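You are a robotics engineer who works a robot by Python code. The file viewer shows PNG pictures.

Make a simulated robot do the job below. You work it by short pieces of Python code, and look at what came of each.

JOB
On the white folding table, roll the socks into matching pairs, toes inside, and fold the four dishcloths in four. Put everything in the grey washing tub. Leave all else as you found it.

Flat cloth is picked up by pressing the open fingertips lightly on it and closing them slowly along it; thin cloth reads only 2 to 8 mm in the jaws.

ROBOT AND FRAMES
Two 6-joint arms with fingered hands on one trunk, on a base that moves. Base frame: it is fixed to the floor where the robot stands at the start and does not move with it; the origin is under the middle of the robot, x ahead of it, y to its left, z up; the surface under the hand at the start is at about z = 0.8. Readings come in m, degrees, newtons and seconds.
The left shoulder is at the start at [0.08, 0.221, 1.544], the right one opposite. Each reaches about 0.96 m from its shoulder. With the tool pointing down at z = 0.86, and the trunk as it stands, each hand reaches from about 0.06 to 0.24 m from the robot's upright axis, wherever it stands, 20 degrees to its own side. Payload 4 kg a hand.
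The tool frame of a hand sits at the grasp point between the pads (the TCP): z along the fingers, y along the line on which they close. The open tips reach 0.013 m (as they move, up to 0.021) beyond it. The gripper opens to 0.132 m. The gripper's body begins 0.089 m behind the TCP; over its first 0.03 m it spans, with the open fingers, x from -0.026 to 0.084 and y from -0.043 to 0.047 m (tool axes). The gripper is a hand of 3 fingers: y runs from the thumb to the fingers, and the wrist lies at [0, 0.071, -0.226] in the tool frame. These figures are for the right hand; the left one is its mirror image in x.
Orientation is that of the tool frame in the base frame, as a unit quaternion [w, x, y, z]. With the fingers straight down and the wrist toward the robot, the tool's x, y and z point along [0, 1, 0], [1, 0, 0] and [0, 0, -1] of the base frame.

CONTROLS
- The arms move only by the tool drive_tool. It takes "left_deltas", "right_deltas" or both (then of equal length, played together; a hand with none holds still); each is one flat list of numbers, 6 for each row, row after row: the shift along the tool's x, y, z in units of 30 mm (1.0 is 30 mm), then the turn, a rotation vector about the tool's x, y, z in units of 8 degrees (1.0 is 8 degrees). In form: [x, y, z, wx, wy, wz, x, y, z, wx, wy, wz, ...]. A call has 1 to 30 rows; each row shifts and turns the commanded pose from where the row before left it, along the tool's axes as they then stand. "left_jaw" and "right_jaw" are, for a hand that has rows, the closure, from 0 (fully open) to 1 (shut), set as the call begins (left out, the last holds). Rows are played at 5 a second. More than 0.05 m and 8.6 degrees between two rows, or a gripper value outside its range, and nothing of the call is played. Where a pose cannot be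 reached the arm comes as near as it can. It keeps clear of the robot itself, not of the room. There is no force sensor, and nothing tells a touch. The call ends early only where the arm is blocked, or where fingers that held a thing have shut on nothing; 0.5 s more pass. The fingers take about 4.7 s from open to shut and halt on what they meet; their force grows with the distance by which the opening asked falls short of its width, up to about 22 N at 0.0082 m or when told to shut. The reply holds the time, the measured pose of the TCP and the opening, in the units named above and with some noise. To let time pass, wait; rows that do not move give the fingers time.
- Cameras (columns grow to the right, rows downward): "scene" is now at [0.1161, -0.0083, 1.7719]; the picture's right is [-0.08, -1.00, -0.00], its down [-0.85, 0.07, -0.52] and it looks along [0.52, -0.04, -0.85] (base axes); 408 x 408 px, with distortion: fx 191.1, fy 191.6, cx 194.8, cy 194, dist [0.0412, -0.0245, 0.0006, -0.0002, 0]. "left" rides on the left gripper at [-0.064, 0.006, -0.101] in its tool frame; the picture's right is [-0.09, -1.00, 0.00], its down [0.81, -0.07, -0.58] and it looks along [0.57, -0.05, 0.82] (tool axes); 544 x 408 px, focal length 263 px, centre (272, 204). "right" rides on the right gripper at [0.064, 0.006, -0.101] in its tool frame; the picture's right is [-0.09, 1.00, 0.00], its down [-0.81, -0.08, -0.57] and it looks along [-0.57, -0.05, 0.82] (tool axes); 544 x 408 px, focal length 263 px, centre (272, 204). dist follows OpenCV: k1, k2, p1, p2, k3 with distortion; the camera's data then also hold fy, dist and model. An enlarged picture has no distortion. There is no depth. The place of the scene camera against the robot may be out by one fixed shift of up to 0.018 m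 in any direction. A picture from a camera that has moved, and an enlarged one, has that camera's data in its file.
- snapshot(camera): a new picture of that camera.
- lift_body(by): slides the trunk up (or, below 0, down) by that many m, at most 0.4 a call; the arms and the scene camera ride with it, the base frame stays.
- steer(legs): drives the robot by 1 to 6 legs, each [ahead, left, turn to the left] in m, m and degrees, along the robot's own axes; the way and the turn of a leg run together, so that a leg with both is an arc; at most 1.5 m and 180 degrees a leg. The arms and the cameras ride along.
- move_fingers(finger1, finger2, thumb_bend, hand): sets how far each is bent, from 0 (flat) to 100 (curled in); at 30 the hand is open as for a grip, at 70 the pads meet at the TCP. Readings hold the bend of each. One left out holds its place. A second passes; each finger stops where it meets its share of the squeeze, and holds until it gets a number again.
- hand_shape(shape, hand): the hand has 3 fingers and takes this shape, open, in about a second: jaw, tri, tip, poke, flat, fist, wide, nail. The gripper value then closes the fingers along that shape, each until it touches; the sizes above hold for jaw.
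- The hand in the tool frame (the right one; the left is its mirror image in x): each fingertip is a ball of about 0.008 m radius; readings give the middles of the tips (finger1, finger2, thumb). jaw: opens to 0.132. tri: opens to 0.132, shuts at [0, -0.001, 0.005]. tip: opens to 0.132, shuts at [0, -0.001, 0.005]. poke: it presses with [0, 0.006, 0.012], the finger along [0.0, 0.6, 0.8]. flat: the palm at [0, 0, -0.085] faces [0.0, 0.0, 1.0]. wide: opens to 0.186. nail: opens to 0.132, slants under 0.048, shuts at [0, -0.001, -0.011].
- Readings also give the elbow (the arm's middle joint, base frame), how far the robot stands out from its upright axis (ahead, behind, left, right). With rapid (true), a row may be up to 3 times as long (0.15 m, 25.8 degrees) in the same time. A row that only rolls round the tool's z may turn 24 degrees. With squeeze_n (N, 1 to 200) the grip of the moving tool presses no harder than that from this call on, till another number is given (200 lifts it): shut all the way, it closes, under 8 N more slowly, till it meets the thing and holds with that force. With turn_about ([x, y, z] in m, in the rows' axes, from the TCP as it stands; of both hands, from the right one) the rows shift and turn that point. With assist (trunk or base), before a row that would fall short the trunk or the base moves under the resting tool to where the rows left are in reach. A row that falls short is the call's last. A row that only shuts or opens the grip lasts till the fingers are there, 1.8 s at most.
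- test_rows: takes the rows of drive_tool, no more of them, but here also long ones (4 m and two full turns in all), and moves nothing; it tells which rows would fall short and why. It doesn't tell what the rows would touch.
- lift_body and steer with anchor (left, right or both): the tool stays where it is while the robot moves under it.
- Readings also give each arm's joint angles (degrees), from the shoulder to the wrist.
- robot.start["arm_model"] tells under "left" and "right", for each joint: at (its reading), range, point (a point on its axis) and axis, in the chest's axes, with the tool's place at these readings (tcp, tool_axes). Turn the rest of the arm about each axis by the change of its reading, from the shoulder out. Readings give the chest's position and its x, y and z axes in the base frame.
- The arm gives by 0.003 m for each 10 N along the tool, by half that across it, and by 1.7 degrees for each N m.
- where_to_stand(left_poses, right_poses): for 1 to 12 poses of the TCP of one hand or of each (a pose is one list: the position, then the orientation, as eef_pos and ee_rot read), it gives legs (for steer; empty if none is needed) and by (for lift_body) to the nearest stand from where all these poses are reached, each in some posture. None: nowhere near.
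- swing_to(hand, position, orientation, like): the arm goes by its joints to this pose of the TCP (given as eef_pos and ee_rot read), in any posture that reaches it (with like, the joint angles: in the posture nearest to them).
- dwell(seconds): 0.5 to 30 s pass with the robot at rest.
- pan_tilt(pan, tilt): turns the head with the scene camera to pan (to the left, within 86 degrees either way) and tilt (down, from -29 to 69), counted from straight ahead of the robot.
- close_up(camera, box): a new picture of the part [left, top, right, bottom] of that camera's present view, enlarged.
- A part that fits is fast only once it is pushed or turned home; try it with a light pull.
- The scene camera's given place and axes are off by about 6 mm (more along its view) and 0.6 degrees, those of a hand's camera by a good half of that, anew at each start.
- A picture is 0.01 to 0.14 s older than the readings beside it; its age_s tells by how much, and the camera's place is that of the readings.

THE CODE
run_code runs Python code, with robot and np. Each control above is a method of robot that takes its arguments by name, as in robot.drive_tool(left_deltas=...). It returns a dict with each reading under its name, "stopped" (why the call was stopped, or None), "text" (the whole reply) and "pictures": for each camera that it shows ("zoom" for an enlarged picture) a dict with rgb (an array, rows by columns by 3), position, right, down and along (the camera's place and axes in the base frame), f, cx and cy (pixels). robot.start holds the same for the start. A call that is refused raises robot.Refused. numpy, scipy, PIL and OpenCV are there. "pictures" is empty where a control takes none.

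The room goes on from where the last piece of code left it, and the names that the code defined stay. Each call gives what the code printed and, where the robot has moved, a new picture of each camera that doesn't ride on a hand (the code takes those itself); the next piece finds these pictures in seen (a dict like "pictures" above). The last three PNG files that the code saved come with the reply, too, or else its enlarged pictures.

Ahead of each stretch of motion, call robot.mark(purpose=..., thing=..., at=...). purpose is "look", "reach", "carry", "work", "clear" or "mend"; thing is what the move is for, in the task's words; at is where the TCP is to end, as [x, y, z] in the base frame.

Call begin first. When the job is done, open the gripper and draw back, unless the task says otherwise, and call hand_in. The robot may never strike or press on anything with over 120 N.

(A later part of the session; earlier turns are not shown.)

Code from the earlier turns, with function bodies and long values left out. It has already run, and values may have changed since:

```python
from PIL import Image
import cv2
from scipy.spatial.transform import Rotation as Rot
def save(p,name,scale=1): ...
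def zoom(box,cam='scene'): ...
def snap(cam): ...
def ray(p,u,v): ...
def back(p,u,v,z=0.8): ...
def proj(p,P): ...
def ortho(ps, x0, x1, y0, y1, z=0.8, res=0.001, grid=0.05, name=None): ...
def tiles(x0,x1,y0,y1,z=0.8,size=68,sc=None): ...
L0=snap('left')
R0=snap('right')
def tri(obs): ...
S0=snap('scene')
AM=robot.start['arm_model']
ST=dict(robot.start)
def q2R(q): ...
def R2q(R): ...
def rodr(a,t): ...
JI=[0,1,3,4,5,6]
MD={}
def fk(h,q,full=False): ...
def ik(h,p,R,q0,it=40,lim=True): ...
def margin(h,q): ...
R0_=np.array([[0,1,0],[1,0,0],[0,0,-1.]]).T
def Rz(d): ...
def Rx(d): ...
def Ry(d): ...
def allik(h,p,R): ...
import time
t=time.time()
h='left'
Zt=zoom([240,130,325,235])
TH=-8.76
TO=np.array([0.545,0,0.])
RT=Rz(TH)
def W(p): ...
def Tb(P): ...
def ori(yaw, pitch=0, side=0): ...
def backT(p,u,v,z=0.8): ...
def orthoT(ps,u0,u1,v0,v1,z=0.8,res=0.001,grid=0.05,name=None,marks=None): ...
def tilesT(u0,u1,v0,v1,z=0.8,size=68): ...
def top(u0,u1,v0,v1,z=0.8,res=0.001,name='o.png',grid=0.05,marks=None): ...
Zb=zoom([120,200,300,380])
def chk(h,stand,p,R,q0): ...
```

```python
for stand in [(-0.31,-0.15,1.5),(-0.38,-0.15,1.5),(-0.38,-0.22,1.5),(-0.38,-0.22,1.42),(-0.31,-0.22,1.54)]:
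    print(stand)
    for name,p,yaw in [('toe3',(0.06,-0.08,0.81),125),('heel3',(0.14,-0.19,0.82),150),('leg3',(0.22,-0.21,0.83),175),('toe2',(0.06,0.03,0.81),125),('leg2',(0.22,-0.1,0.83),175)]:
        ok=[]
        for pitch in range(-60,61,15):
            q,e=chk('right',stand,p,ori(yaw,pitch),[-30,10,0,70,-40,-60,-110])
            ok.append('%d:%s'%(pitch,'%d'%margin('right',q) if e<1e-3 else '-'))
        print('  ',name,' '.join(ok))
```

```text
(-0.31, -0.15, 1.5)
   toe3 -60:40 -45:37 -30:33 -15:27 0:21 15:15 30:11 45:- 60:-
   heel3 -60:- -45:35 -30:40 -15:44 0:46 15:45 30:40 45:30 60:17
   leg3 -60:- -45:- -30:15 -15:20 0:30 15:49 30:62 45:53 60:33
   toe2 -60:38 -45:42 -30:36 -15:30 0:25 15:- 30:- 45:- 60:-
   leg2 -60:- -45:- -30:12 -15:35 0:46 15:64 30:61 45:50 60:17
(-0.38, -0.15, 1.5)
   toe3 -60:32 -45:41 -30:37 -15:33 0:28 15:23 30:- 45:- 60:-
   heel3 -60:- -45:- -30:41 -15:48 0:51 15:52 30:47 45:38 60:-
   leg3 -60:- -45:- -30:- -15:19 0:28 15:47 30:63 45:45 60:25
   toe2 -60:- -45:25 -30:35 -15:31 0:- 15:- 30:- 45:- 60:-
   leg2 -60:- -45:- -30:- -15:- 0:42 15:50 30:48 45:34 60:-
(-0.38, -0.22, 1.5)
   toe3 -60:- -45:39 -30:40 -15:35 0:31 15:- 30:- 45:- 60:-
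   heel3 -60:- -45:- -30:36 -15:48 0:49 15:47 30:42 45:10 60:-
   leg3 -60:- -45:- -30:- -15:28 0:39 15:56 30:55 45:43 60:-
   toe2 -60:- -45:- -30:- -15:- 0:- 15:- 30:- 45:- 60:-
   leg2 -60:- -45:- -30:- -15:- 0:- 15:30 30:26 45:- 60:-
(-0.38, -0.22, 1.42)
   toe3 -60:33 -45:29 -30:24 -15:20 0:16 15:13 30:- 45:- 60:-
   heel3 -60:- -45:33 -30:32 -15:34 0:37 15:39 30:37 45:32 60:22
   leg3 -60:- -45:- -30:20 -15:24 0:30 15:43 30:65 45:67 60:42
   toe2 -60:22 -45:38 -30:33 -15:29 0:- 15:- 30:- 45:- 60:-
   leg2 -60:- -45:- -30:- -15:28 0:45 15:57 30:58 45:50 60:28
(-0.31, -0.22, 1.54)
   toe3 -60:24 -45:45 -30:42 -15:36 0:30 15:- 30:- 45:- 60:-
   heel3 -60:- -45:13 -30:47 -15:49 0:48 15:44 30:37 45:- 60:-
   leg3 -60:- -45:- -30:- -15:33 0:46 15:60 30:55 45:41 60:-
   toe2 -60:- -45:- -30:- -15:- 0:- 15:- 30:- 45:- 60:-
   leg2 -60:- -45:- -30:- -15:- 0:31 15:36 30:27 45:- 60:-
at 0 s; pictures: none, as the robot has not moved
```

```python
from scipy.spatial.transform import Slerp
from scipy.interpolate import PchipInterpolator
CMD={}
def upd(r):
    global ST
    for k,v in r.items():
        if k!='pictures': ST[k]=v
    if r.get('stopped'): print('STOPPED:',r['stopped'])
    return r
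def meas(h): return np.array(ST[h+'_eef_pos']),q2R(ST[h+'_ee_rot'])
def sync(h=None):
    for k in ([h] if h else ['left','right']): CMD[k]=meas(k)
sync()
def chest(): return np.array(ST['chest position']),Rot.from_matrix(np.array(ST['chest axes']).T).as_matrix()
def qnow(h): return np.array(ST[h+'_joint angles'],float)
def ikw(h,P,R,q0):
    c,Rc=chest(); return ik(h,Rc.T@(P-c),Rc.T@R,q0)
def fkw(h,q):
    c,Rc=chest(); p,R=fk(h,q); return c+Rc@p,Rc@R
def rows_of(h,poses,start=None):
    p,R=start or CMD[h]; out=[]
    for P,Q in poses:
        d=R.T@(P-p); w=np.degrees(Rot.from_matrix(R.T@Q).as_rotvec())
        assert np.linalg.norm(d)<0.0499 and np.linalg.norm(w)<8.59,(h,d,w)
        out+=list(d/0.03)+list(w/8); p,R=P,Q
    return [float(x) for x in out]
def check(h,poses,q0=None,verbose=True):
    q=qnow(h) if q0 is None else q0; worst=999;bad=[];mx=0
    for i,(P,R) in enumerate(poses):
        q2,e=ikw(h,P,R,q); mx=max(mx,np.abs(q2-q).max()); q=q2; worst=min(worst,margin(h,q))
        if e>1e-3: bad.append((i,round(e,4)))
    if verbose: print(h,'rows',len(poses),'min margin %.0f'%worst,'max joint step %.0f'%mx,'bad',bad,'end q',np.round(q[JI]))
    return not bad
def path(wps,start,v=0.03,w=7.0,n=None,ease=True):
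    """wps: list of (P,R) in the base frame; smooth curve through them, returns row poses"""
    Ps=np.array([start[0]]+[a[0] for a in wps]); Rs=Rot.from_matrix([start[1]]+[a[1] for a in wps])
    seg=[max(np.linalg.norm(Ps[i+1]-Ps[i])/v,np.degrees((Rs[i].inv()*Rs[i+1]).magnitude())/w,1e-3) for i in range(len(Ps)-1)]
    s=np.r_[0,np.cumsum(seg)]
    f=PchipInterpolator(s,Ps); g=Slerp(s,Rs)
    if n is None: n=int(np.ceil(s[-1]+(1 if ease and s[-1]>2 else 0)))
    t=np.arange(1,n+1)/n
    if ease and n>3:
        vv=np.ones(n); vv[0]=vv[-1]=0.5; t=np.cumsum(vv)/vv.sum()
    t=np.minimum(t*s[-1],s[-1])
    return [(f(x),g(x).as_matrix()) for x in t]
def play(left=None,right=None,lj=None,rj=None,**kw):
    n=max(len(left or []),len(right or [])); r=None
    L={'left':left,'right':right}
    for h in L:
        if L[h]: L[h]=list(L[h])+[L[h][-1]]*(n-len(L[h]))
    k=int(np.ceil(n/30)); m=int(np.ceil(n/k))
    for i in range(0,n,m):
        a=dict(kw)
        for h,j in (('left',lj),('right',rj)):
            if L[h]:
                a[h+'_deltas']=rows_of(h,L[h][i:i+m])
                if j is not None and i==0: a[h+'_jaw']=float(j)
        r=upd(robot.drive_tool(**a))
        for h in L:
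            if L[h]: CMD[h]=L[h][i:i+m][-1]
        if r['stopped']:
            print(r['text'][:600]); sync(); raise RuntimeError('stopped')
    return r
def show(hs=('left','right')):
    for h in hs:
        P,R=meas(h); e=np.degrees(Rot.from_matrix(CMD[h][1].T@R).as_rotvec())
        print(h,'T',Tb(P),'err mm',np.round(1000*RT.T@(P-CMD[h][0]),1),'deg',np.round(e,1),'w',ST[h+'_gripper_width'],'bend',ST[h+'_bend'],'q',np.round(qnow(h)[JI]))
def tips(h):
    P,R=meas(h); return np.array([Tb(P+R@np.array(t)) for t in ST[h+'_fingertips']])
for stand in [(-0.31,-0.14,1.45),(-0.30,-0.12,1.45),(-0.30,-0.12,1.42)]:
    print(stand)
    for h,p,yaw,q0 in [('left',(0.075,0.135,0.81),125,[0,10,0,70,40,-60,110]),('left',(0.075,-0.09,0.81),125,[0,10,0,70,40,-60,110]),('left',(0.075,0.0,0.93),125,[0,10,0,70,40,-60,110]),
        ('right',(0.275,0.015,0.81),180,[-30,10,0,70,-40,-60,-110]),('right',(0.275,-0.21,0.81),180,[-30,10,0,70,-40,-60,-110]),('right',(0.275,-0.1,0.93),180,[-30,10,0,70,-40,-60,-110])]:
        q,e=chk(h,stand,p,ori(yaw),q0); print('  ',h,p,np.round(q[JI]),round(e,4))
```

```text
(-0.31, -0.14, 1.45)
   left (0.075, 0.135, 0.81) [ 23. -14. 103.  39. -82.  99.] 0.0
   left (0.075, -0.09, 0.81) [-23. -13. 103.  24. -57. 141.] 0.0
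   left (0.075, 0.0, 0.93) [ -5. -16. 125.  30. -82. 133.] 0.0
   right (0.275, 0.015, 0.81) [ -41.   39.   32.  -36.  -44. -119.] 0.0001
   right (0.275, -0.21, 0.81) [ -19.   13.   73.  -16.  -49. -155.] 0.0
   right (0.275, -0.1, 0.93) [ -31.   21.   83.  -20.  -69. -148.] 0.0002
(-0.3, -0.12, 1.45)
   left (0.075, 0.135, 0.81) [ 19. -16. 105.  39. -79. 101.] 0.0
   left (0.075, -0.09, 0.81) [-27. -14. 103.  21. -55. 146.] 0.0
   left (0.075, 0.0, 0.93) [-10. -17. 126.  28. -80. 137.] 0.0
   right (0.275, 0.015, 0.81) [ -40.   32.   44.  -33.  -48. -124.] 0.0002
   right (0.275, -0.21, 0.81) [ -17.   11.   76.  -14.  -49. -158.] 0.0
   right (0.275, -0.1, 0.93) [ -29.   18.   87.  -19.  -70. -150.] 0.0
(-0.3, -0.12, 1.42)
   left (0.075, 0.135, 0.81) [ 19. -17. 110.  38. -83. 105.] 0.0
   left (0.075, -0.09, 0.81) [-27. -14. 108.  20. -59. 148.] 0.0
   left (0.075, 0.0, 0.93) [-10. -16. 130.  27. -85. 139.] 0.0001
   right (0.275, 0.015, 0.81) [ -40.   30.   53.  -30.  -54. -129.] 0.0001
   right (0.275, -0.21, 0.81) [ -17.   10.   82.  -13.  -54. -159.] 0.0
   right (0.275, -0.1, 0.93) [ -29.   19.   91.  -19.  -74. -151.] 0.0
at 0 s; pictures: none, as the robot has not moved
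```

```python
STAND=(-0.31,-0.14,1.45)
qL,e1=chk('left',STAND,(0.07,0.20,0.93),ori(125),[0,10,0,70,40,-60,110])
qR,e2=chk('right',STAND,(0.22,-0.33,0.98),ori(165),[0,10,0,70,-40,-60,-140])
print(qL,e1,qR,e2)
def jpath(h,q1,n,q0=None,lead=None):
    q0=qnow(h) if q0 is None else q0; vv=np.ones(n); vv[0]=vv[-1]=0.5; t=np.cumsum(vv)/vv.sum()
    out=[]
    for x in t:
        xx=np.full(7,x)
        if lead is not None: xx=1-(1-xx)**np.array(lead)
        out.append(fkw(h,q0+(q1-q0)*xx))
    return out
pl=jpath('left',qL,20); pr=jpath('right',qR,24,lead=[1,1.0,1,1.5,1,1.5,1])
for a in pl[::2]: print('L',Tb(a[0]),a[1][:,2])
for a in pr[:8]+pr[8::2]: print('R',Tb(a[0]),a[1][:,2],'lowest tip',min((a[0]+a[1]@np.array(t))[2] for t in ST['right_fingertips'])-0.008)
check('left',pl);check('right',pr)
print(robot.test_rows(left_deltas=rows_of('left',pl+[pl[-1]]*4),right_deltas=rows_of('right',pr))['text'])
```

```text
[  33.7401   -8.4665    0.      118.4818   41.4356 -104.5288  104.125 ] 0.00012143749786764884 [  -7.0683    4.6169    0.      112.9629  -14.13    -80.1954 -160.2411] 2.7698558387299773e-06
L [-0.0053  0.1152  0.9059] [ 0.0197  0.0073 -0.9998]
L [-0.0074  0.1563  0.9063] [ 0.0699  0.048  -0.9964]
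L [-0.0171  0.1953  0.9101] [ 0.0969  0.0909 -0.9911]
L [-0.0337  0.2306  0.9169] [ 0.1026  0.1286 -0.9864]
L [-0.0562  0.2609  0.9267] [ 0.091   0.1548 -0.9837]
L [-0.0831  0.2851  0.9391] [ 0.0681  0.1647 -0.984 ]
L [-0.113   0.3024  0.9543] [ 0.0405  0.1556 -0.987 ]
L [-0.1442  0.3126  0.9722] [ 0.0152  0.1269 -0.9918]
L [-0.1751  0.3158  0.993 ] [-0.0017  0.0801 -0.9968]
L [-0.2046  0.3122  1.0168] [-0.0049  0.0182 -0.9998]
R [ 0.0353 -0.4547  0.9107] [ 0.0437  0.0139 -0.9989] lowest tip 0.8952464289766463
R [ 0.0554 -0.4388  0.92  ] [ 0.1168  0.0483 -0.992 ] lowest tip 0.8986321821205933
R [ 0.0728 -0.4219  0.9306] [ 0.1785  0.0864 -0.9801] lowest tip 0.9038447026207078
R [ 0.0874 -0.4043  0.9421] [ 0.2282  0.1269 -0.9653] lowest tip 0.9106483532193418
R [ 0.0992 -0.3863  0.9543] [ 0.266   0.1683 -0.9492] lowest tip 0.9188021431114031
R [ 0.1081 -0.3681  0.9668] [ 0.2921  0.2089 -0.9333] lowest tip 0.9280655571262203
R [ 0.1144 -0.3501  0.9793] [ 0.3074  0.2474 -0.9189] lowest tip 0.9382033194852578
R [ 0.1181 -0.3324  0.9916] [ 0.3128  0.2823 -0.9069] lowest tip 0.9489890477668051
R [ 0.1196 -0.3153  1.0034] [ 0.3097  0.3125 -0.898 ] lowest tip 0.9602077976527965
R [ 0.1165 -0.2838  1.0251] [ 0.283   0.3549 -0.8911] lowest tip 0.9831495859315179
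R [ 0.1072 -0.2565  1.0435] [ 0.2386  0.3689 -0.8983] lowest tip 1.0055689472024059
R [ 0.0936 -0.2341  1.0583] [ 0.1869  0.3526 -0.9169] lowest tip 1.0261832696365414
R [ 0.0775 -0.2167  1.0693] [ 0.1357  0.3069 -0.942 ] lowest tip 1.0438008832146781
R [ 0.06   -0.204   1.0763] [ 0.0899  0.2351 -0.9678] lowest tip 1.0571623897885891
R [ 0.042  -0.1956  1.0788] [ 0.0501  0.1417 -0.9886] lowest tip 1.0646147052497168
R [ 0.023  -0.1911  1.075 ] [ 0.0102  0.031  -0.9995] lowest tip 1.061645305642502
left rows 20 min margin 0 max joint step 5 bad [(0, np.float64(0.0021))] end q [  34.   -8.  118.   41. -105.  104.]
right rows 24 min margin 1 max joint step 6 bad [] end q [  -7.    5.  113.  -14.  -80. -160.]
every row is in reach
left fingertips at the last pose, as now bent (base frame): [[0.35, 0.408, 1.019], [0.33, 0.394, 1.02], [0.425, 0.279, 1.02]]
right fingertips at the last pose, as now bent (base frame): [[0.457, -0.182, 1.069], [0.464, -0.159, 1.069], [0.604, -0.209, 1.069]]
at 0 s; pictures: scene
```

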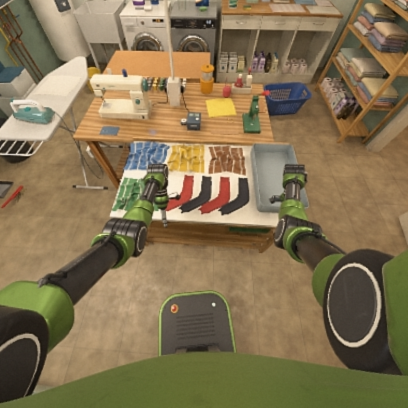

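```python
robot.mark(purpose='reach',thing='red sock',at=W((0.07,0.20,0.93)).tolist())
play(pl,pr,lj=0.55,rj=0.55); show()
x,y,hd=ST['robot x, y, heading']; tgt=W((-0.315,-0.14,0)); turn=TH-hd
d=Rz(-hd-turn/2)@(tgt-np.array([x,y,0])); print(d,turn)
r=upd(robot.steer(legs=[[float(d[0]),float(d[1]),float(turn)]])); print(ST['robot x, y, heading'],Tb(ST['chest position']))
r=upd(robot.lift_body(by=float(1.45-ST['chest position'][2])))
r=upd(robot.pan_tilt(pan=0,tilt=66)); sync(); print(r['text'])
```

```text
left T [-0.2124  0.3114  1.0243] err mm [-0.9  1.1  1.1] deg [-0.   0.1  0.3] w 0.0594 bend [52.0, 52.0, 52.0] q [  34.   -9.  119.   42. -105.  104.]
right T [ 0.0159 -0.1896  1.0736] err mm [-1.7  1.   1.4] deg [-0.   0.3  0.1] w 0.0598 bend [52.0, 52.0, 52.0] q [  -7.    4.  114.  -15.  -81. -160.]
[ 0.2194 -0.076   0.    ] -8.86
[0.2093, -0.0946, -8.6] [-0.3172 -0.1418  1.5439]
time: 11.8
left_eef_pos: [0.6379, 0.1861, 0.9307]
left_ee_rot: [-0.002, -0.225, 0.974, 0.001]
left_gripper_width: 0.0594
left_shape: jaw
left_bend: [52.0, 52.0, 52.0]
left_fingertips: [[-0.0122, 0.0373, 0.0051], [0.0125, 0.0389, 0.0057], [0.0002, -0.0389, 0.0035]]
left_joint angles: [34.2, -8.6, 0.0, 118.9, 41.6, -105.2, 103.8]
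left_elbow: [0.304, 0.106, 1.074]
right_eef_pos: [0.7053, -0.3608, 0.9799]
right_ee_rot: [-0.003, -0.546, 0.838, 0.0]
right_gripper_width: 0.0598
right_shape: jaw
right_bend: [52.0, 52.0, 52.0]
right_fingertips: [[0.012, 0.0376, 0.0047], [-0.0123, 0.0386, 0.0057], [0.0005, -0.0391, 0.0043]]
right_joint angles: [-7.5, 4.3, 0.0, 113.7, -14.6, -80.7, -160.1]
right_elbow: [0.32, -0.324, 1.079]
trunk travel left (down, up): [-0.703, 0.137]
robot x, y, heading: [0.2093, -0.0946, -8.7]
stands out: [0.6, 0.29, 0.46, 0.3]
chest position: [0.2109, -0.0924, 1.4503]
chest axes: [[0.9884, -0.1522, -0.0016], [0.1522, 0.9884, -0.0003], [0.0017, 0.0001, 1.0]]
head pan, tilt: [0.1, 66.0]
at 12 s; pictures: scene
```

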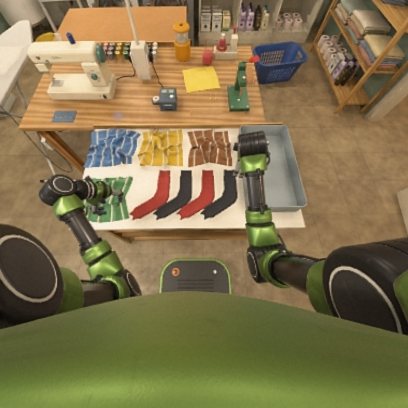

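```python
raw,T1=top(-0.03,0.62,-0.7,0.48)
L1=snap('left');R1=snap('right');save(L1,'a.png',1.6);save(R1,'b.png',1.6)
```

```text
at 12 s; pictures: o.png, a.png, b.png
```

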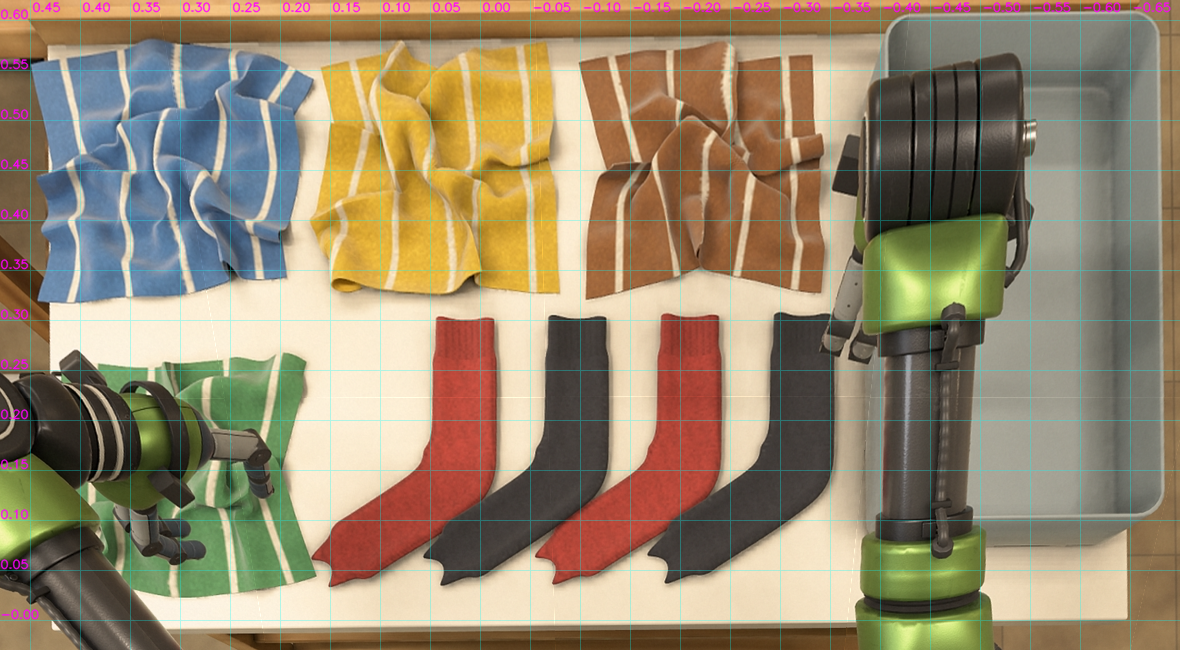

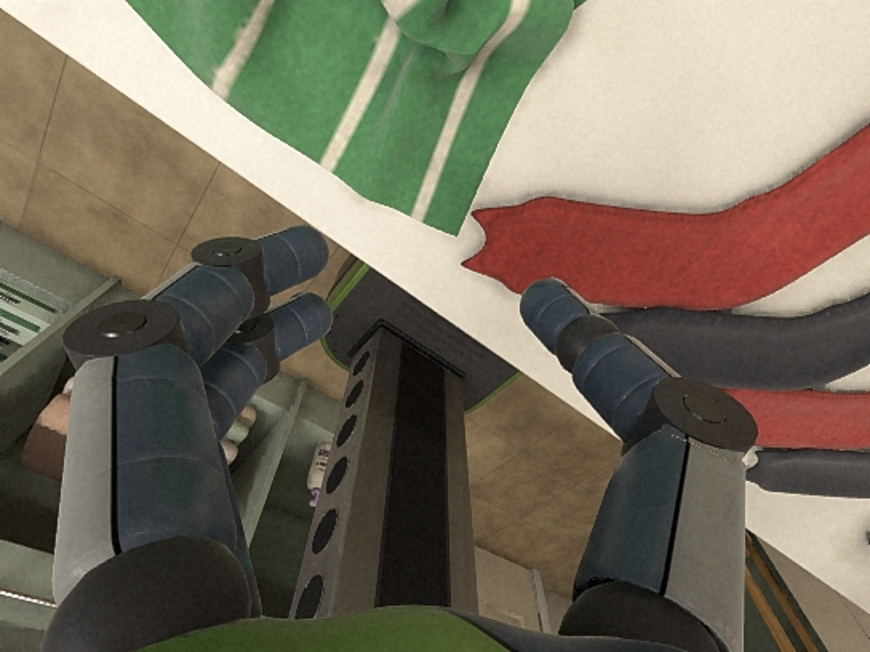

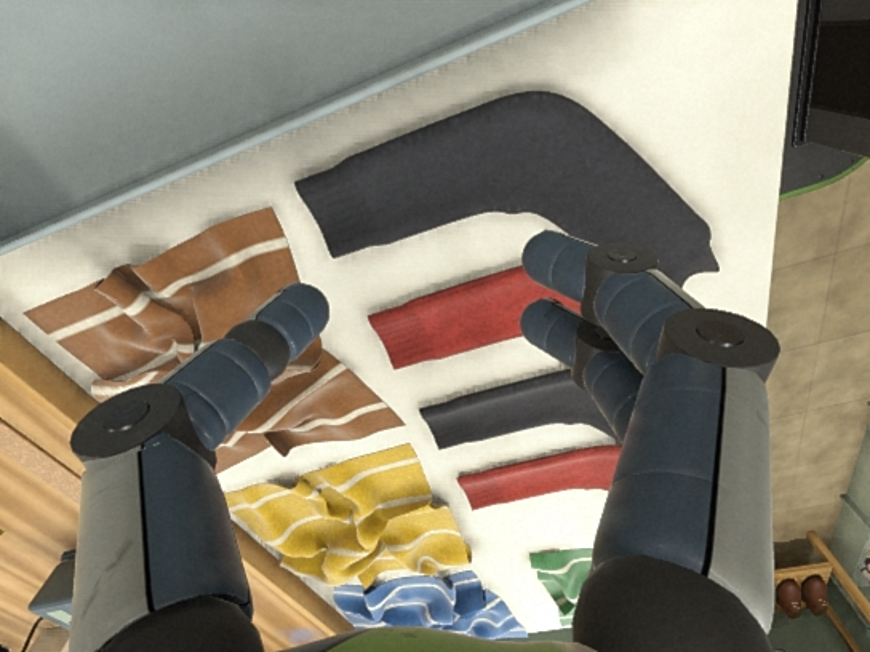

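```python
Za=zoom([265,100,375,210],'left');save(Za,'a.png',1.6)
Zc=zoom([160,100,310,290],'right');save(Zc,'b.png',1.6)
print(Za['rgb'].shape,Zc['rgb'].shape)
print('green',[Tb(x) if i==0 else x for i,x in enumerate(tri([(L0,198.3,171.3),(L1,285.8,147.3)]))])
print('horn1',Tb(tri([(L0,178,171.5),(L1,294.5,133.5)])[0]),'horn2',Tb(tri([(L0,211.5,162.3),(L1,288,165)])[0]))
print('brown corner R1',backT(R1,274/1.6,207/1.6),backT(R1,404/1.6,427/1.6),'yellow',backT(R1,409/1.6,444/1.6))
print('dark cuff',backT(R1,295/1.6,183/1.6),backT(R1,334/1.6,257/1.6),'toe',backT(R1,719/1.6,271/1.6))
a=orthoT(R1,0,0.6,-0.4,0.3,name='c.png')
```

```text
(408, 544, 3) (408, 544, 3)
green [array([0.0475, 0.1667, 0.7985]), [np.float64(0.0016211475510201586), np.float64(0.0016211475510201918)]]
horn1 [0.0636 0.17   0.8011] horn2 [0.0365 0.1537 0.8015]
brown corner R1 [ 0.3271 -0.3397  0.8   ] [ 0.3288 -0.1079  0.8   ] yellow [ 0.3338 -0.083   0.8   ]
dark cuff [ 0.3053 -0.3488  0.8   ] [ 0.3066 -0.2926  0.8   ] toe [ 0.0432 -0.1826  0.8   ]
at 12 s; pictures: a.png, b.png, c.png
```

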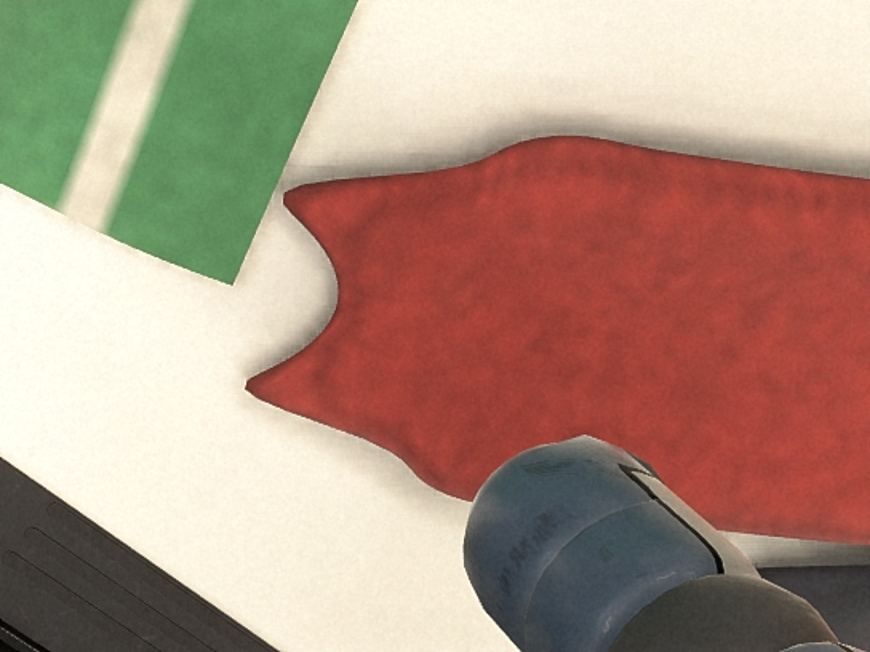

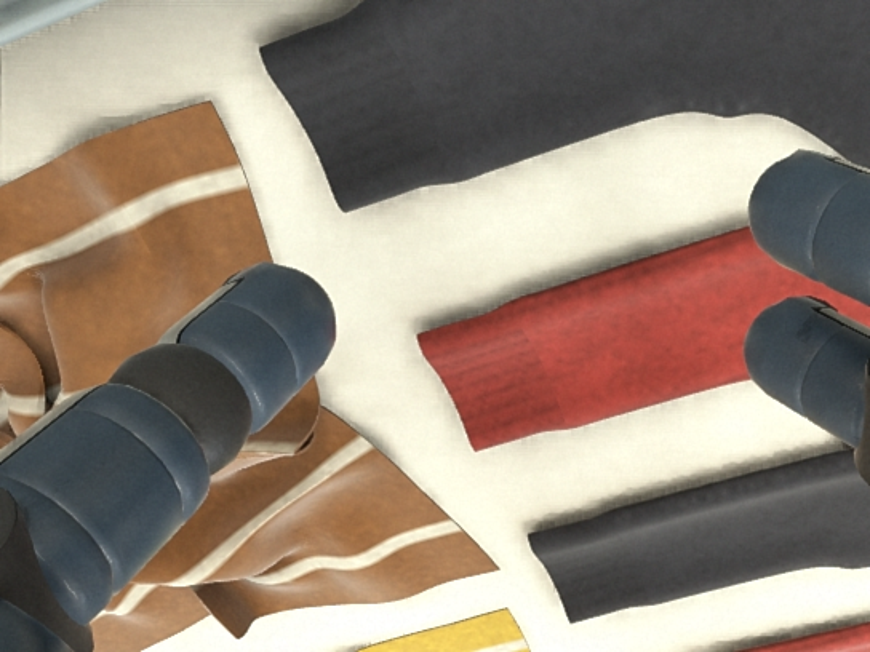

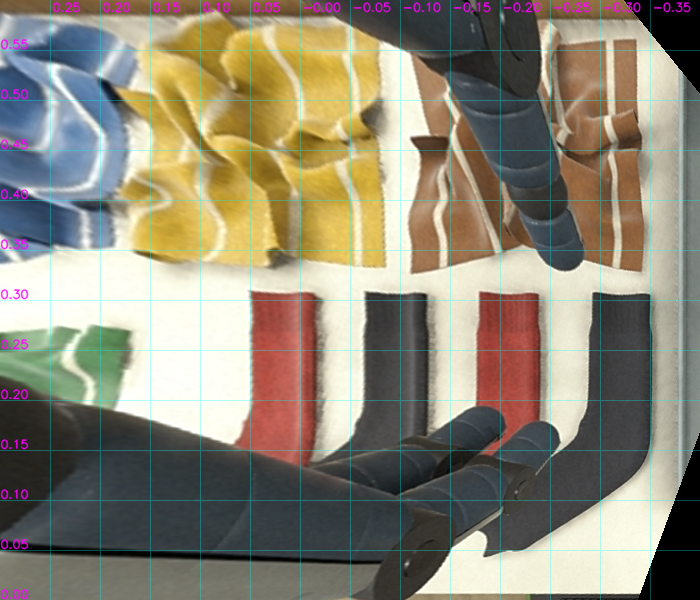

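```python
def jw(w): return float(np.clip(1-w/0.132,0,1))
def hd(a): return np.array([np.cos(np.radians(a)),np.sin(np.radians(a)),0])
def P3(p,z): return np.array([p[0],p[1],z])
def TP(p,yaw,pitch=0,side=0): return (W(p),ori(yaw,pitch,side))
def go(left=None,right=None,lj=None,rj=None,v=0.03,w=7.0,dry=False,minrows=1,**kw):
    L={'left':left,'right':right}; n=max([len(path(L[h],CMD[h],v,w)) for h in L if L[h]]+[minrows])
    ps={h:(path(L[h],CMD[h],v,w,n=n) if L[h] else None) for h in L}
    ok=all([check(h,ps[h],verbose=dry) for h in L if L[h]])
    if dry: return ps
    if not ok:
        [check(h,ps[h]) for h in L if L[h]]; raise RuntimeError('unreachable')
    return play(ps['left'],ps['right'],lj,rj,**kw)
toe1=np.array([0.050,0.162,0]); fd=hd(-57)
gL=toe1+0.050*fd; gR=np.array([0.264,0.017,0])
robot.mark(purpose='reach',thing='red sock',at=W(P3(gL,0.815)).tolist())
go([TP(P3(gL,0.84),123)],[TP((0.25,-0.08,0.91),177),TP(P3(gR,0.84),180)],lj=jw(0.04),rj=jw(0.04)); show()
L2=snap('left');R2=snap('right');save(L2,'a.png',1.6);save(R2,'b.png',1.6)
print(ST['left_fingertips'],ST['right_fingertips'])
```

```text
left T [0.0769 0.1198 0.8396] err mm [-0.4 -0.3 -0.4] deg [-0.1 -0.1  0.1] w 0.0392 bend [58.0, 58.0, 58.0] q [ 20. -14. 108.  39. -85. 103.]
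right T [0.2631 0.0176 0.8396] err mm [-0.9  0.6 -0.4] deg [-0.2  0.   0.2] w 0.0398 bend [58.0, 58.0, 58.0] q [ -42.   34.   46.  -32.  -53. -125.]
[[-0.0129, 0.0277, 0.0047], [0.0117, 0.0281, 0.0046], [-0.001, -0.029, 0.0038]] [[0.012, 0.028, 0.0051], [-0.0116, 0.0273, 0.0047], [0.0, -0.0287, 0.0039]]
at 15 s; pictures: scene, a.png, b.png
```

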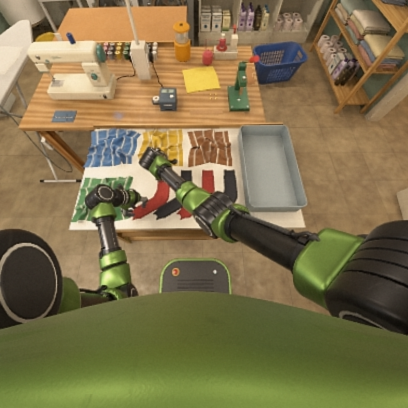

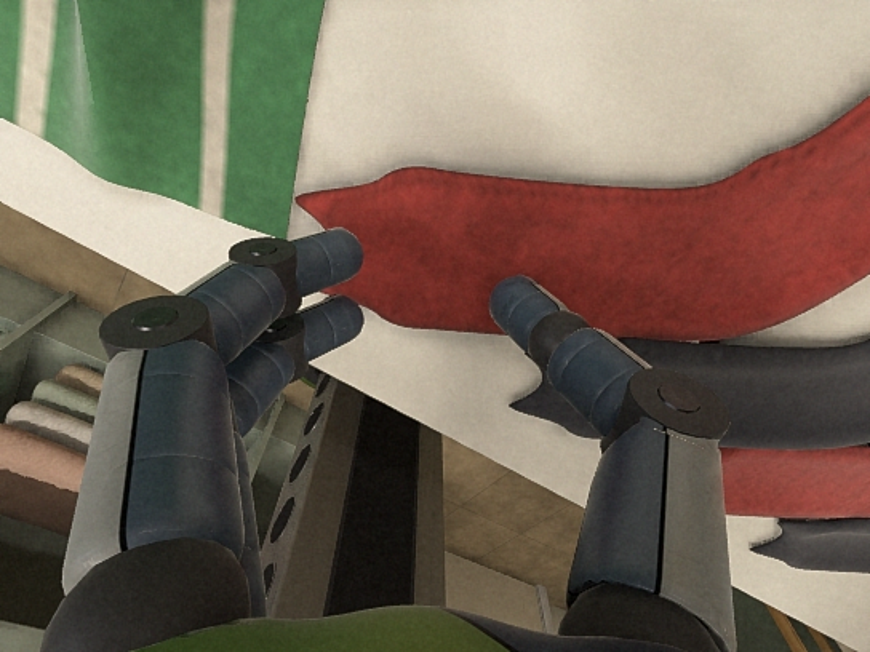

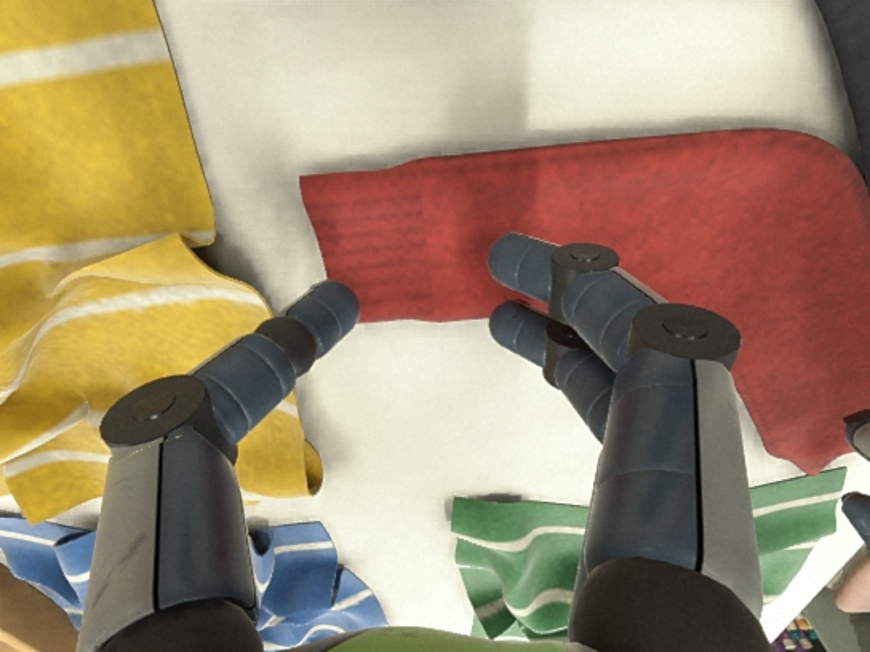

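```python
def T3(obs):
    X,e=tri(obs); return Tb(X),np.round(np.array(e)*1000,1)
print('horn1',T3([(L0,178,171.5),(L1,294.5,133.5),(L2,296/1.6,200/1.6)]))
print('green',T3([(L0,198.3,171.3),(L1,285.8,147.3),(R2,846/1.6,467/1.6)]))
print('yellow corner',T3([(R1,409/1.6,444/1.6),(R2,150/1.6,0)]))
print('cuff R',T3([(R1,457/1.6,478/1.6),(R2,300/1.6,177/1.6)]))
orthoT(L2,0.0,0.2,0.0,0.22,z=0.803,res=0.0004,grid=0.02,name='a.png',marks=tips('left'))
orthoT(R2,0.15,0.35,-0.08,0.12,z=0.803,res=0.0004,grid=0.02,name='b.png',marks=tips('right'))
```

```text
horn1 (array([0.0634, 0.1695, 0.8015]), array([2.2, 2.4, 0.8]))
green (array([0.0488, 0.1682, 0.7965]), array([1.1, 3.5, 3.3]))
yellow corner (array([ 0.3423, -0.0626,  0.781 ]), array([1., 1.]))
cuff R (array([ 0.3059, -0.0121,  0.7989]), array([0.8, 0.8]))
at 15 s; pictures: a.png, b.png
```

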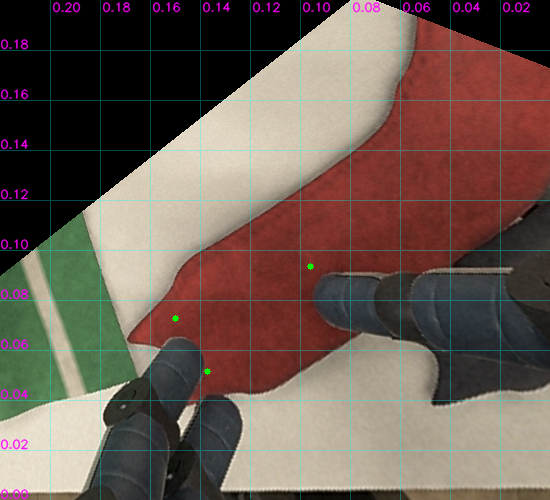

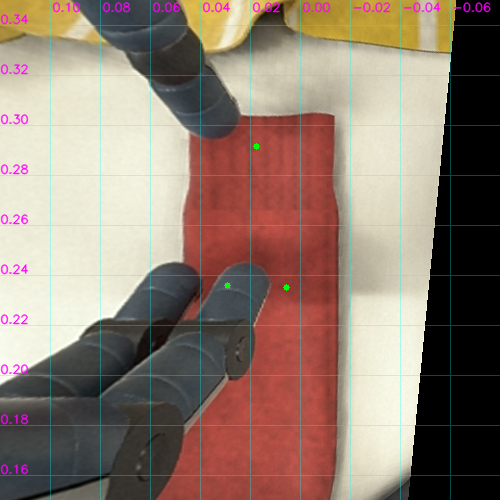

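```python
go([TP(P3(gL,0.822),123),TP(P3(gL,0.816),123)],[TP(P3(gR,0.822),180),TP(P3(gR,0.816),180)],v=0.008); show()
print(tips('left'),tips('right'))
L3=snap('left');R3=snap('right');save(zoom([170,90,400,260],'left'),'a.png',1.6);save(zoom([150,90,380,260],'right'),'b.png',1.6)
```

```text
left T [0.0771 0.1203 0.8159] err mm [-0.2  0.3 -0.1] deg [ 0.  -0.1  0.1] w 0.0392 bend [58.0, 58.0, 58.0] q [ 20. -13. 104.  39. -82. 100.]
right T [0.2635 0.0177 0.8163] err mm [-0.5  0.7  0.3] deg [-0.1 -0.1  0.2] w 0.0398 bend [58.0, 58.0, 58.0] q [ -42.   37.   37.  -35.  -48. -120.]
[[0.0729 0.1506 0.8112]
 [0.052  0.1376 0.8113]
 [0.0937 0.0965 0.8121]] [[0.2354 0.0059 0.8112]
 [0.2362 0.0295 0.8117]
 [0.2922 0.0176 0.8124]]
at 17 s; pictures: scene, a.png, b.png
```

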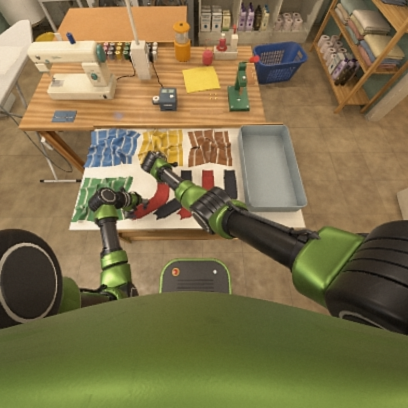

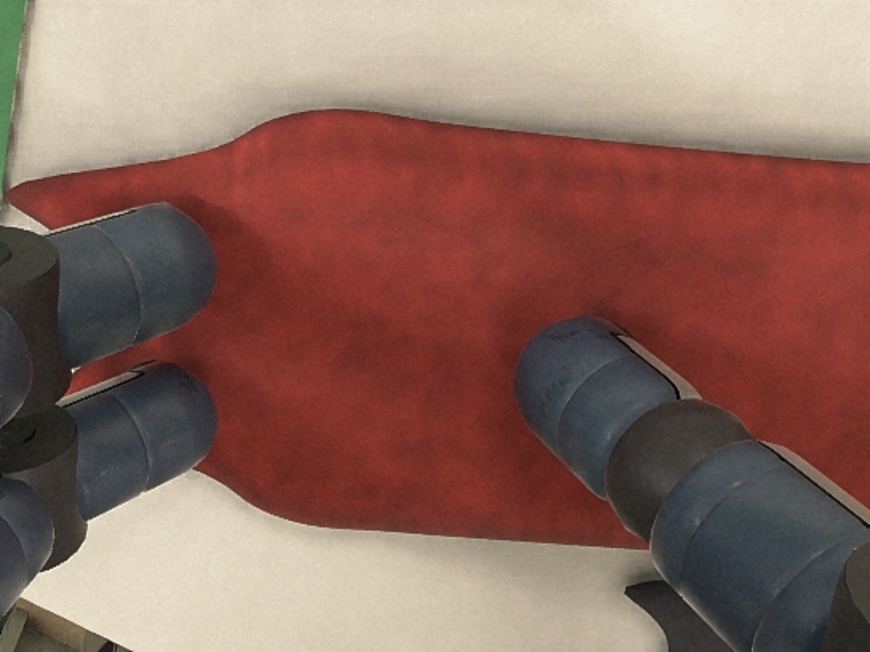

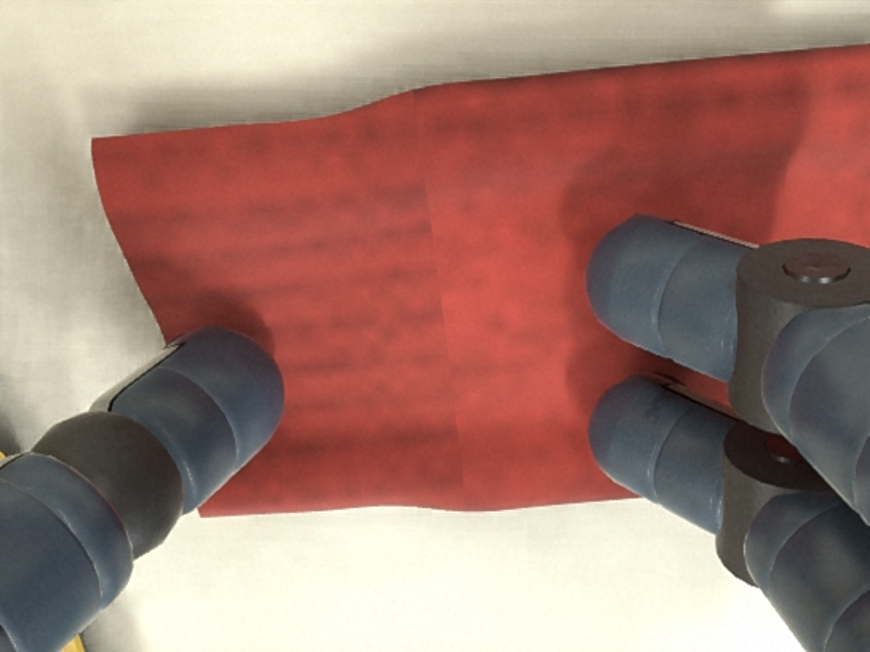

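```python
def lin(h,target,n,pre=0,post=0):
    p0,Q0=CMD[h]; g=Slerp([0,1],Rot.from_matrix([Q0,target[1]]))
    return [(p0,Q0)]*pre+[(p0+(target[0]-p0)*(i+1)/n,g((i+1)/n).as_matrix()) for i in range(n)]+[target]*post
def hands(box_l=(120,40,440,280),box_r=(104,40,424,280),s=1.6,which='lr'):
    global PL,PR
    if 'l' in which: PL=snap('left'); save(zoom(box_l,'left') if box_l else PL,'a.png',s)
    if 'r' in which: PR=snap('right'); save(zoom(box_r,'right') if box_r else PR,'b.png',s)
go([TP(P3(gL,0.814),123)],[TP(P3(gR,0.814),180)]); show()
gL2=gL+0.017*fd; gR2=gR+np.array([-0.017,0,0])
play(lin('left',TP(P3(gL2,0.814),123),6,post=3),lin('right',TP(P3(gR2,0.814),180),6,post=3),lj=1,rj=1); show()
hands()
```

```text
left T [0.0772 0.1202 0.8154] err mm [-0.   0.1  1.4] deg [ 0.  -0.2  0. ] w 0.0398 bend [58.0, 58.0, 58.0] q [ 20. -13. 104.  39. -82. 100.]
right T [0.2636 0.0177 0.8159] err mm [-0.4  0.7  1.9] deg [0.  0.  0.2] w 0.0403 bend [58.0, 58.0, 58.0] q [ -42.   37.   36.  -36.  -48. -120.]
left T [0.0865 0.1061 0.816 ] err mm [0.1 0.3 2. ] deg [ 0.  -0.2  0.1] w 0.0 bend [71.0, 71.0, 70.0] q [ 17. -13. 103.  39. -80. 103.]
right T [0.247  0.0176 0.8166] err mm [-0.   0.6  2.6] deg [-0.  -0.2  0.2] w 0.0 bend [72.0, 71.0, 70.0] q [ -43.   33.   43.  -34.  -50. -121.]
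at 22 s; pictures: scene, a.png, b.png
```

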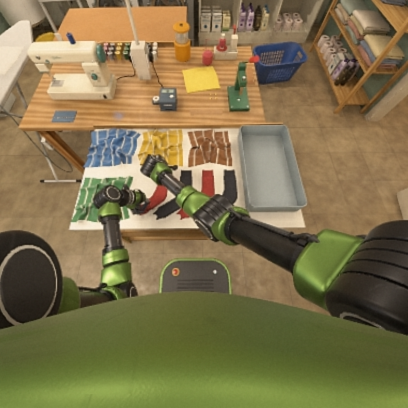

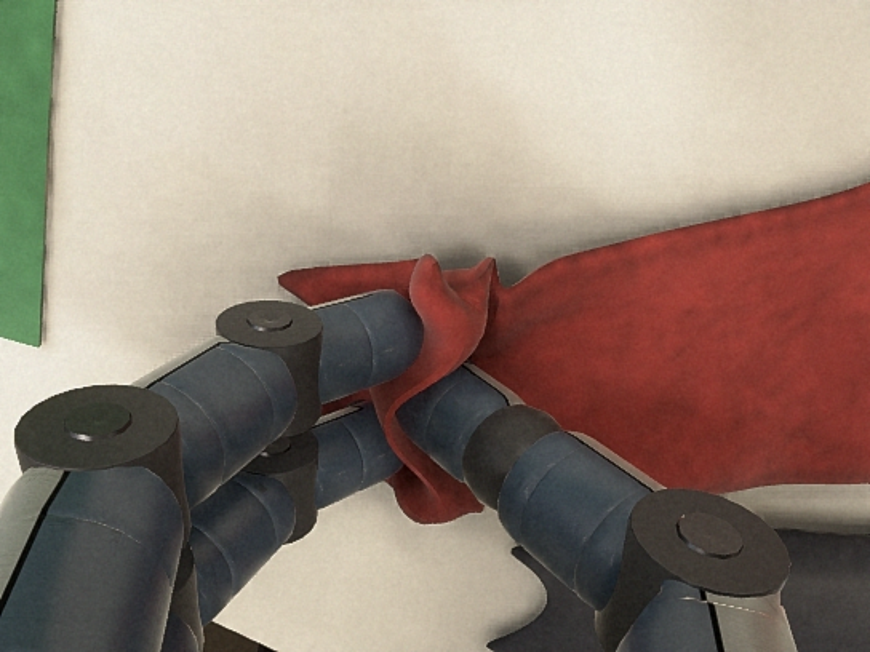

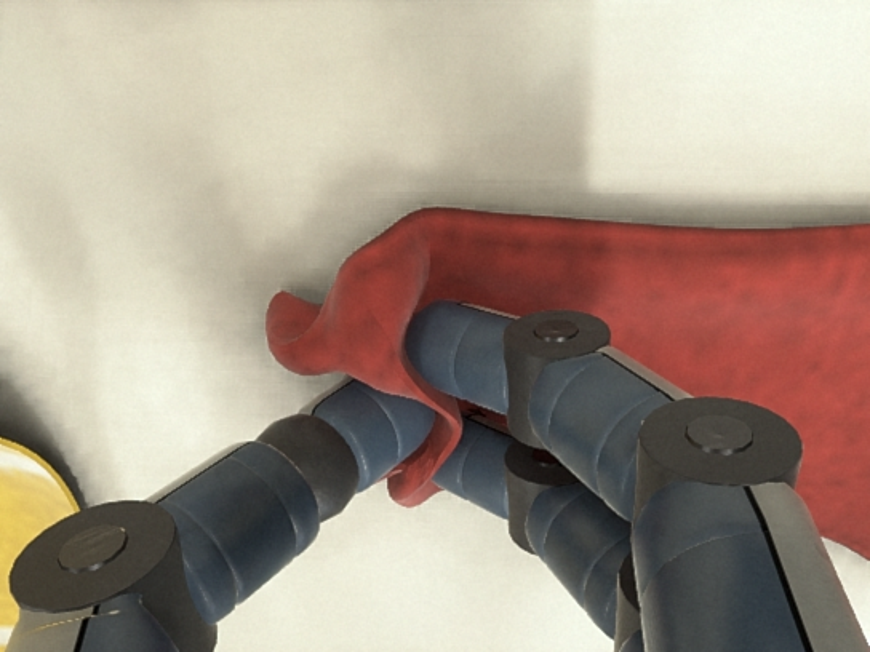

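```python
D=np.array([0.002,-0.225,0]); nn=np.array([-0.482,-0.876,0])
robot.mark(purpose='carry',thing='red sock',at=W(P3(gL2+D,0.82)).tolist())
def both(off,z): return TP(P3(gL2+off,z),123),TP(P3(gR2+off,z),180)
w=[both(0.012*nn,0.86),both(0.04*nn,0.90),both(0.6*D,0.91)]
go([a[0] for a in w],[a[1] for a in w],v=0.025); show()
hands(None,None); save(zoom([130,150,240,240]),'c.png',2)
```

```text
left T [ 0.087  -0.0293  0.9091] err mm [-0.7 -0.1 -0.9] deg [-0.2 -0.2  0.1] w 0.0 bend [71.0, 71.0, 70.0] q [-10. -13. 120.  29. -78. 134.]
right T [ 0.2478 -0.1181  0.9102] err mm [-0.4 -0.1  0.2] deg [-0.1 -0.1  0.2] w 0.0 bend [72.0, 72.0, 70.0] q [ -31.   16.   87.  -21.  -68. -147.]
at 25 s; pictures: scene, a.png, b.png, c.png
```

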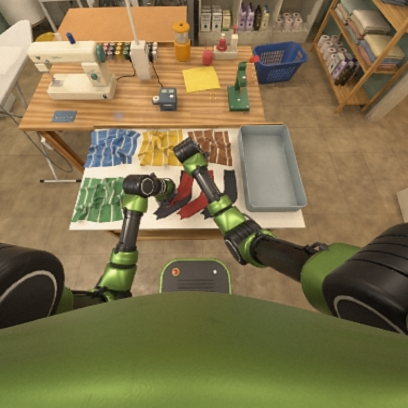

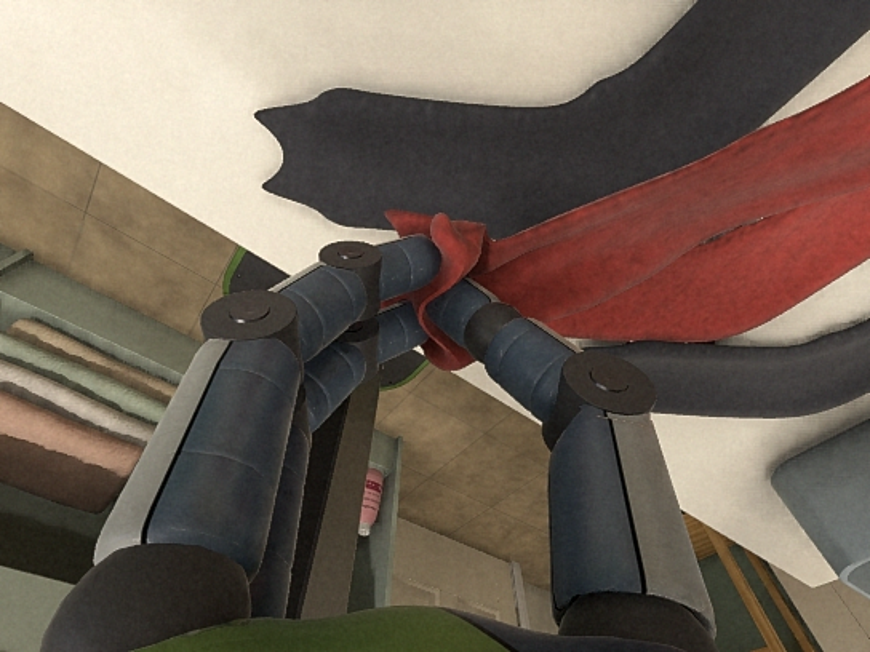

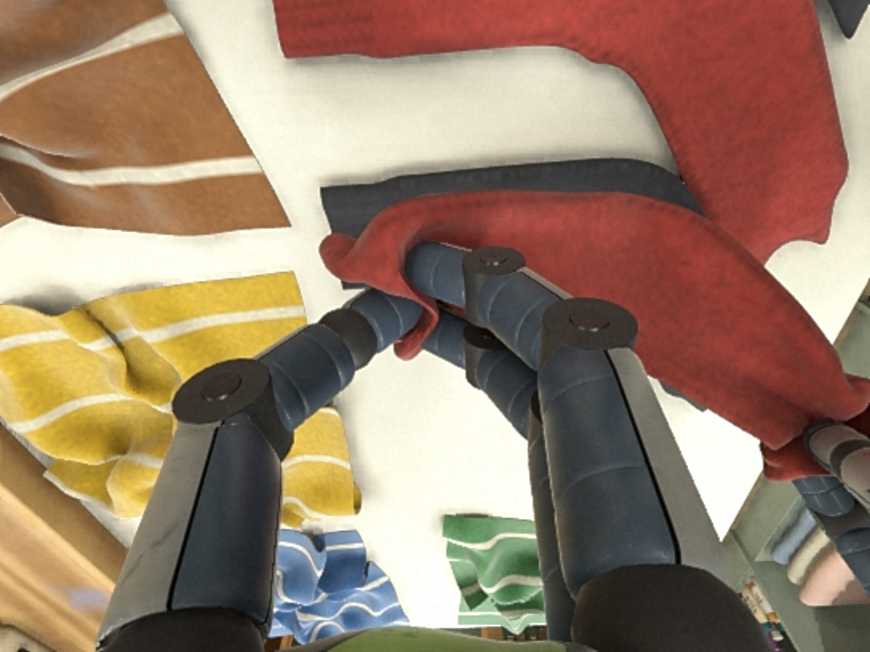

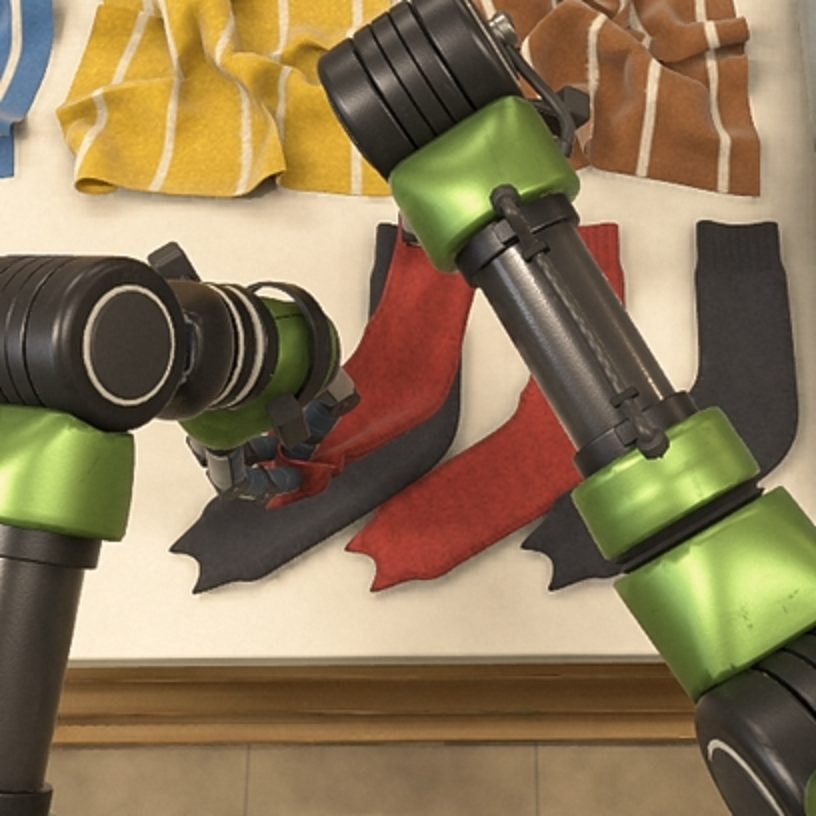

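```python
w=[both(D+0.026*nn,0.88),both(D+0.02*nn,0.858),both(D+0.007*nn,0.835),both(D,0.8195)]
go([a[0] for a in w],[a[1] for a in w],v=0.018); show()
hands(None,None); save(zoom([150,150,240,240]),'c.png',2)
```

```text
left T [ 0.0881 -0.1198  0.819 ] err mm [-0.4 -0.6 -0.5] deg [-0.1 -0.1  0.1] w 0.0 bend [71.0, 71.0, 70.0] q [-26. -10. 101.  23. -58. 142.]
right T [ 0.2483 -0.208   0.8193] err mm [-0.7 -0.  -0.2] deg [-0.1 -0.1  0.2] w 0.0 bend [72.0, 72.0, 70.0] q [ -20.   10.   80.  -17.  -52. -153.]
at 29 s; pictures: scene, a.png, b.png, c.png
```

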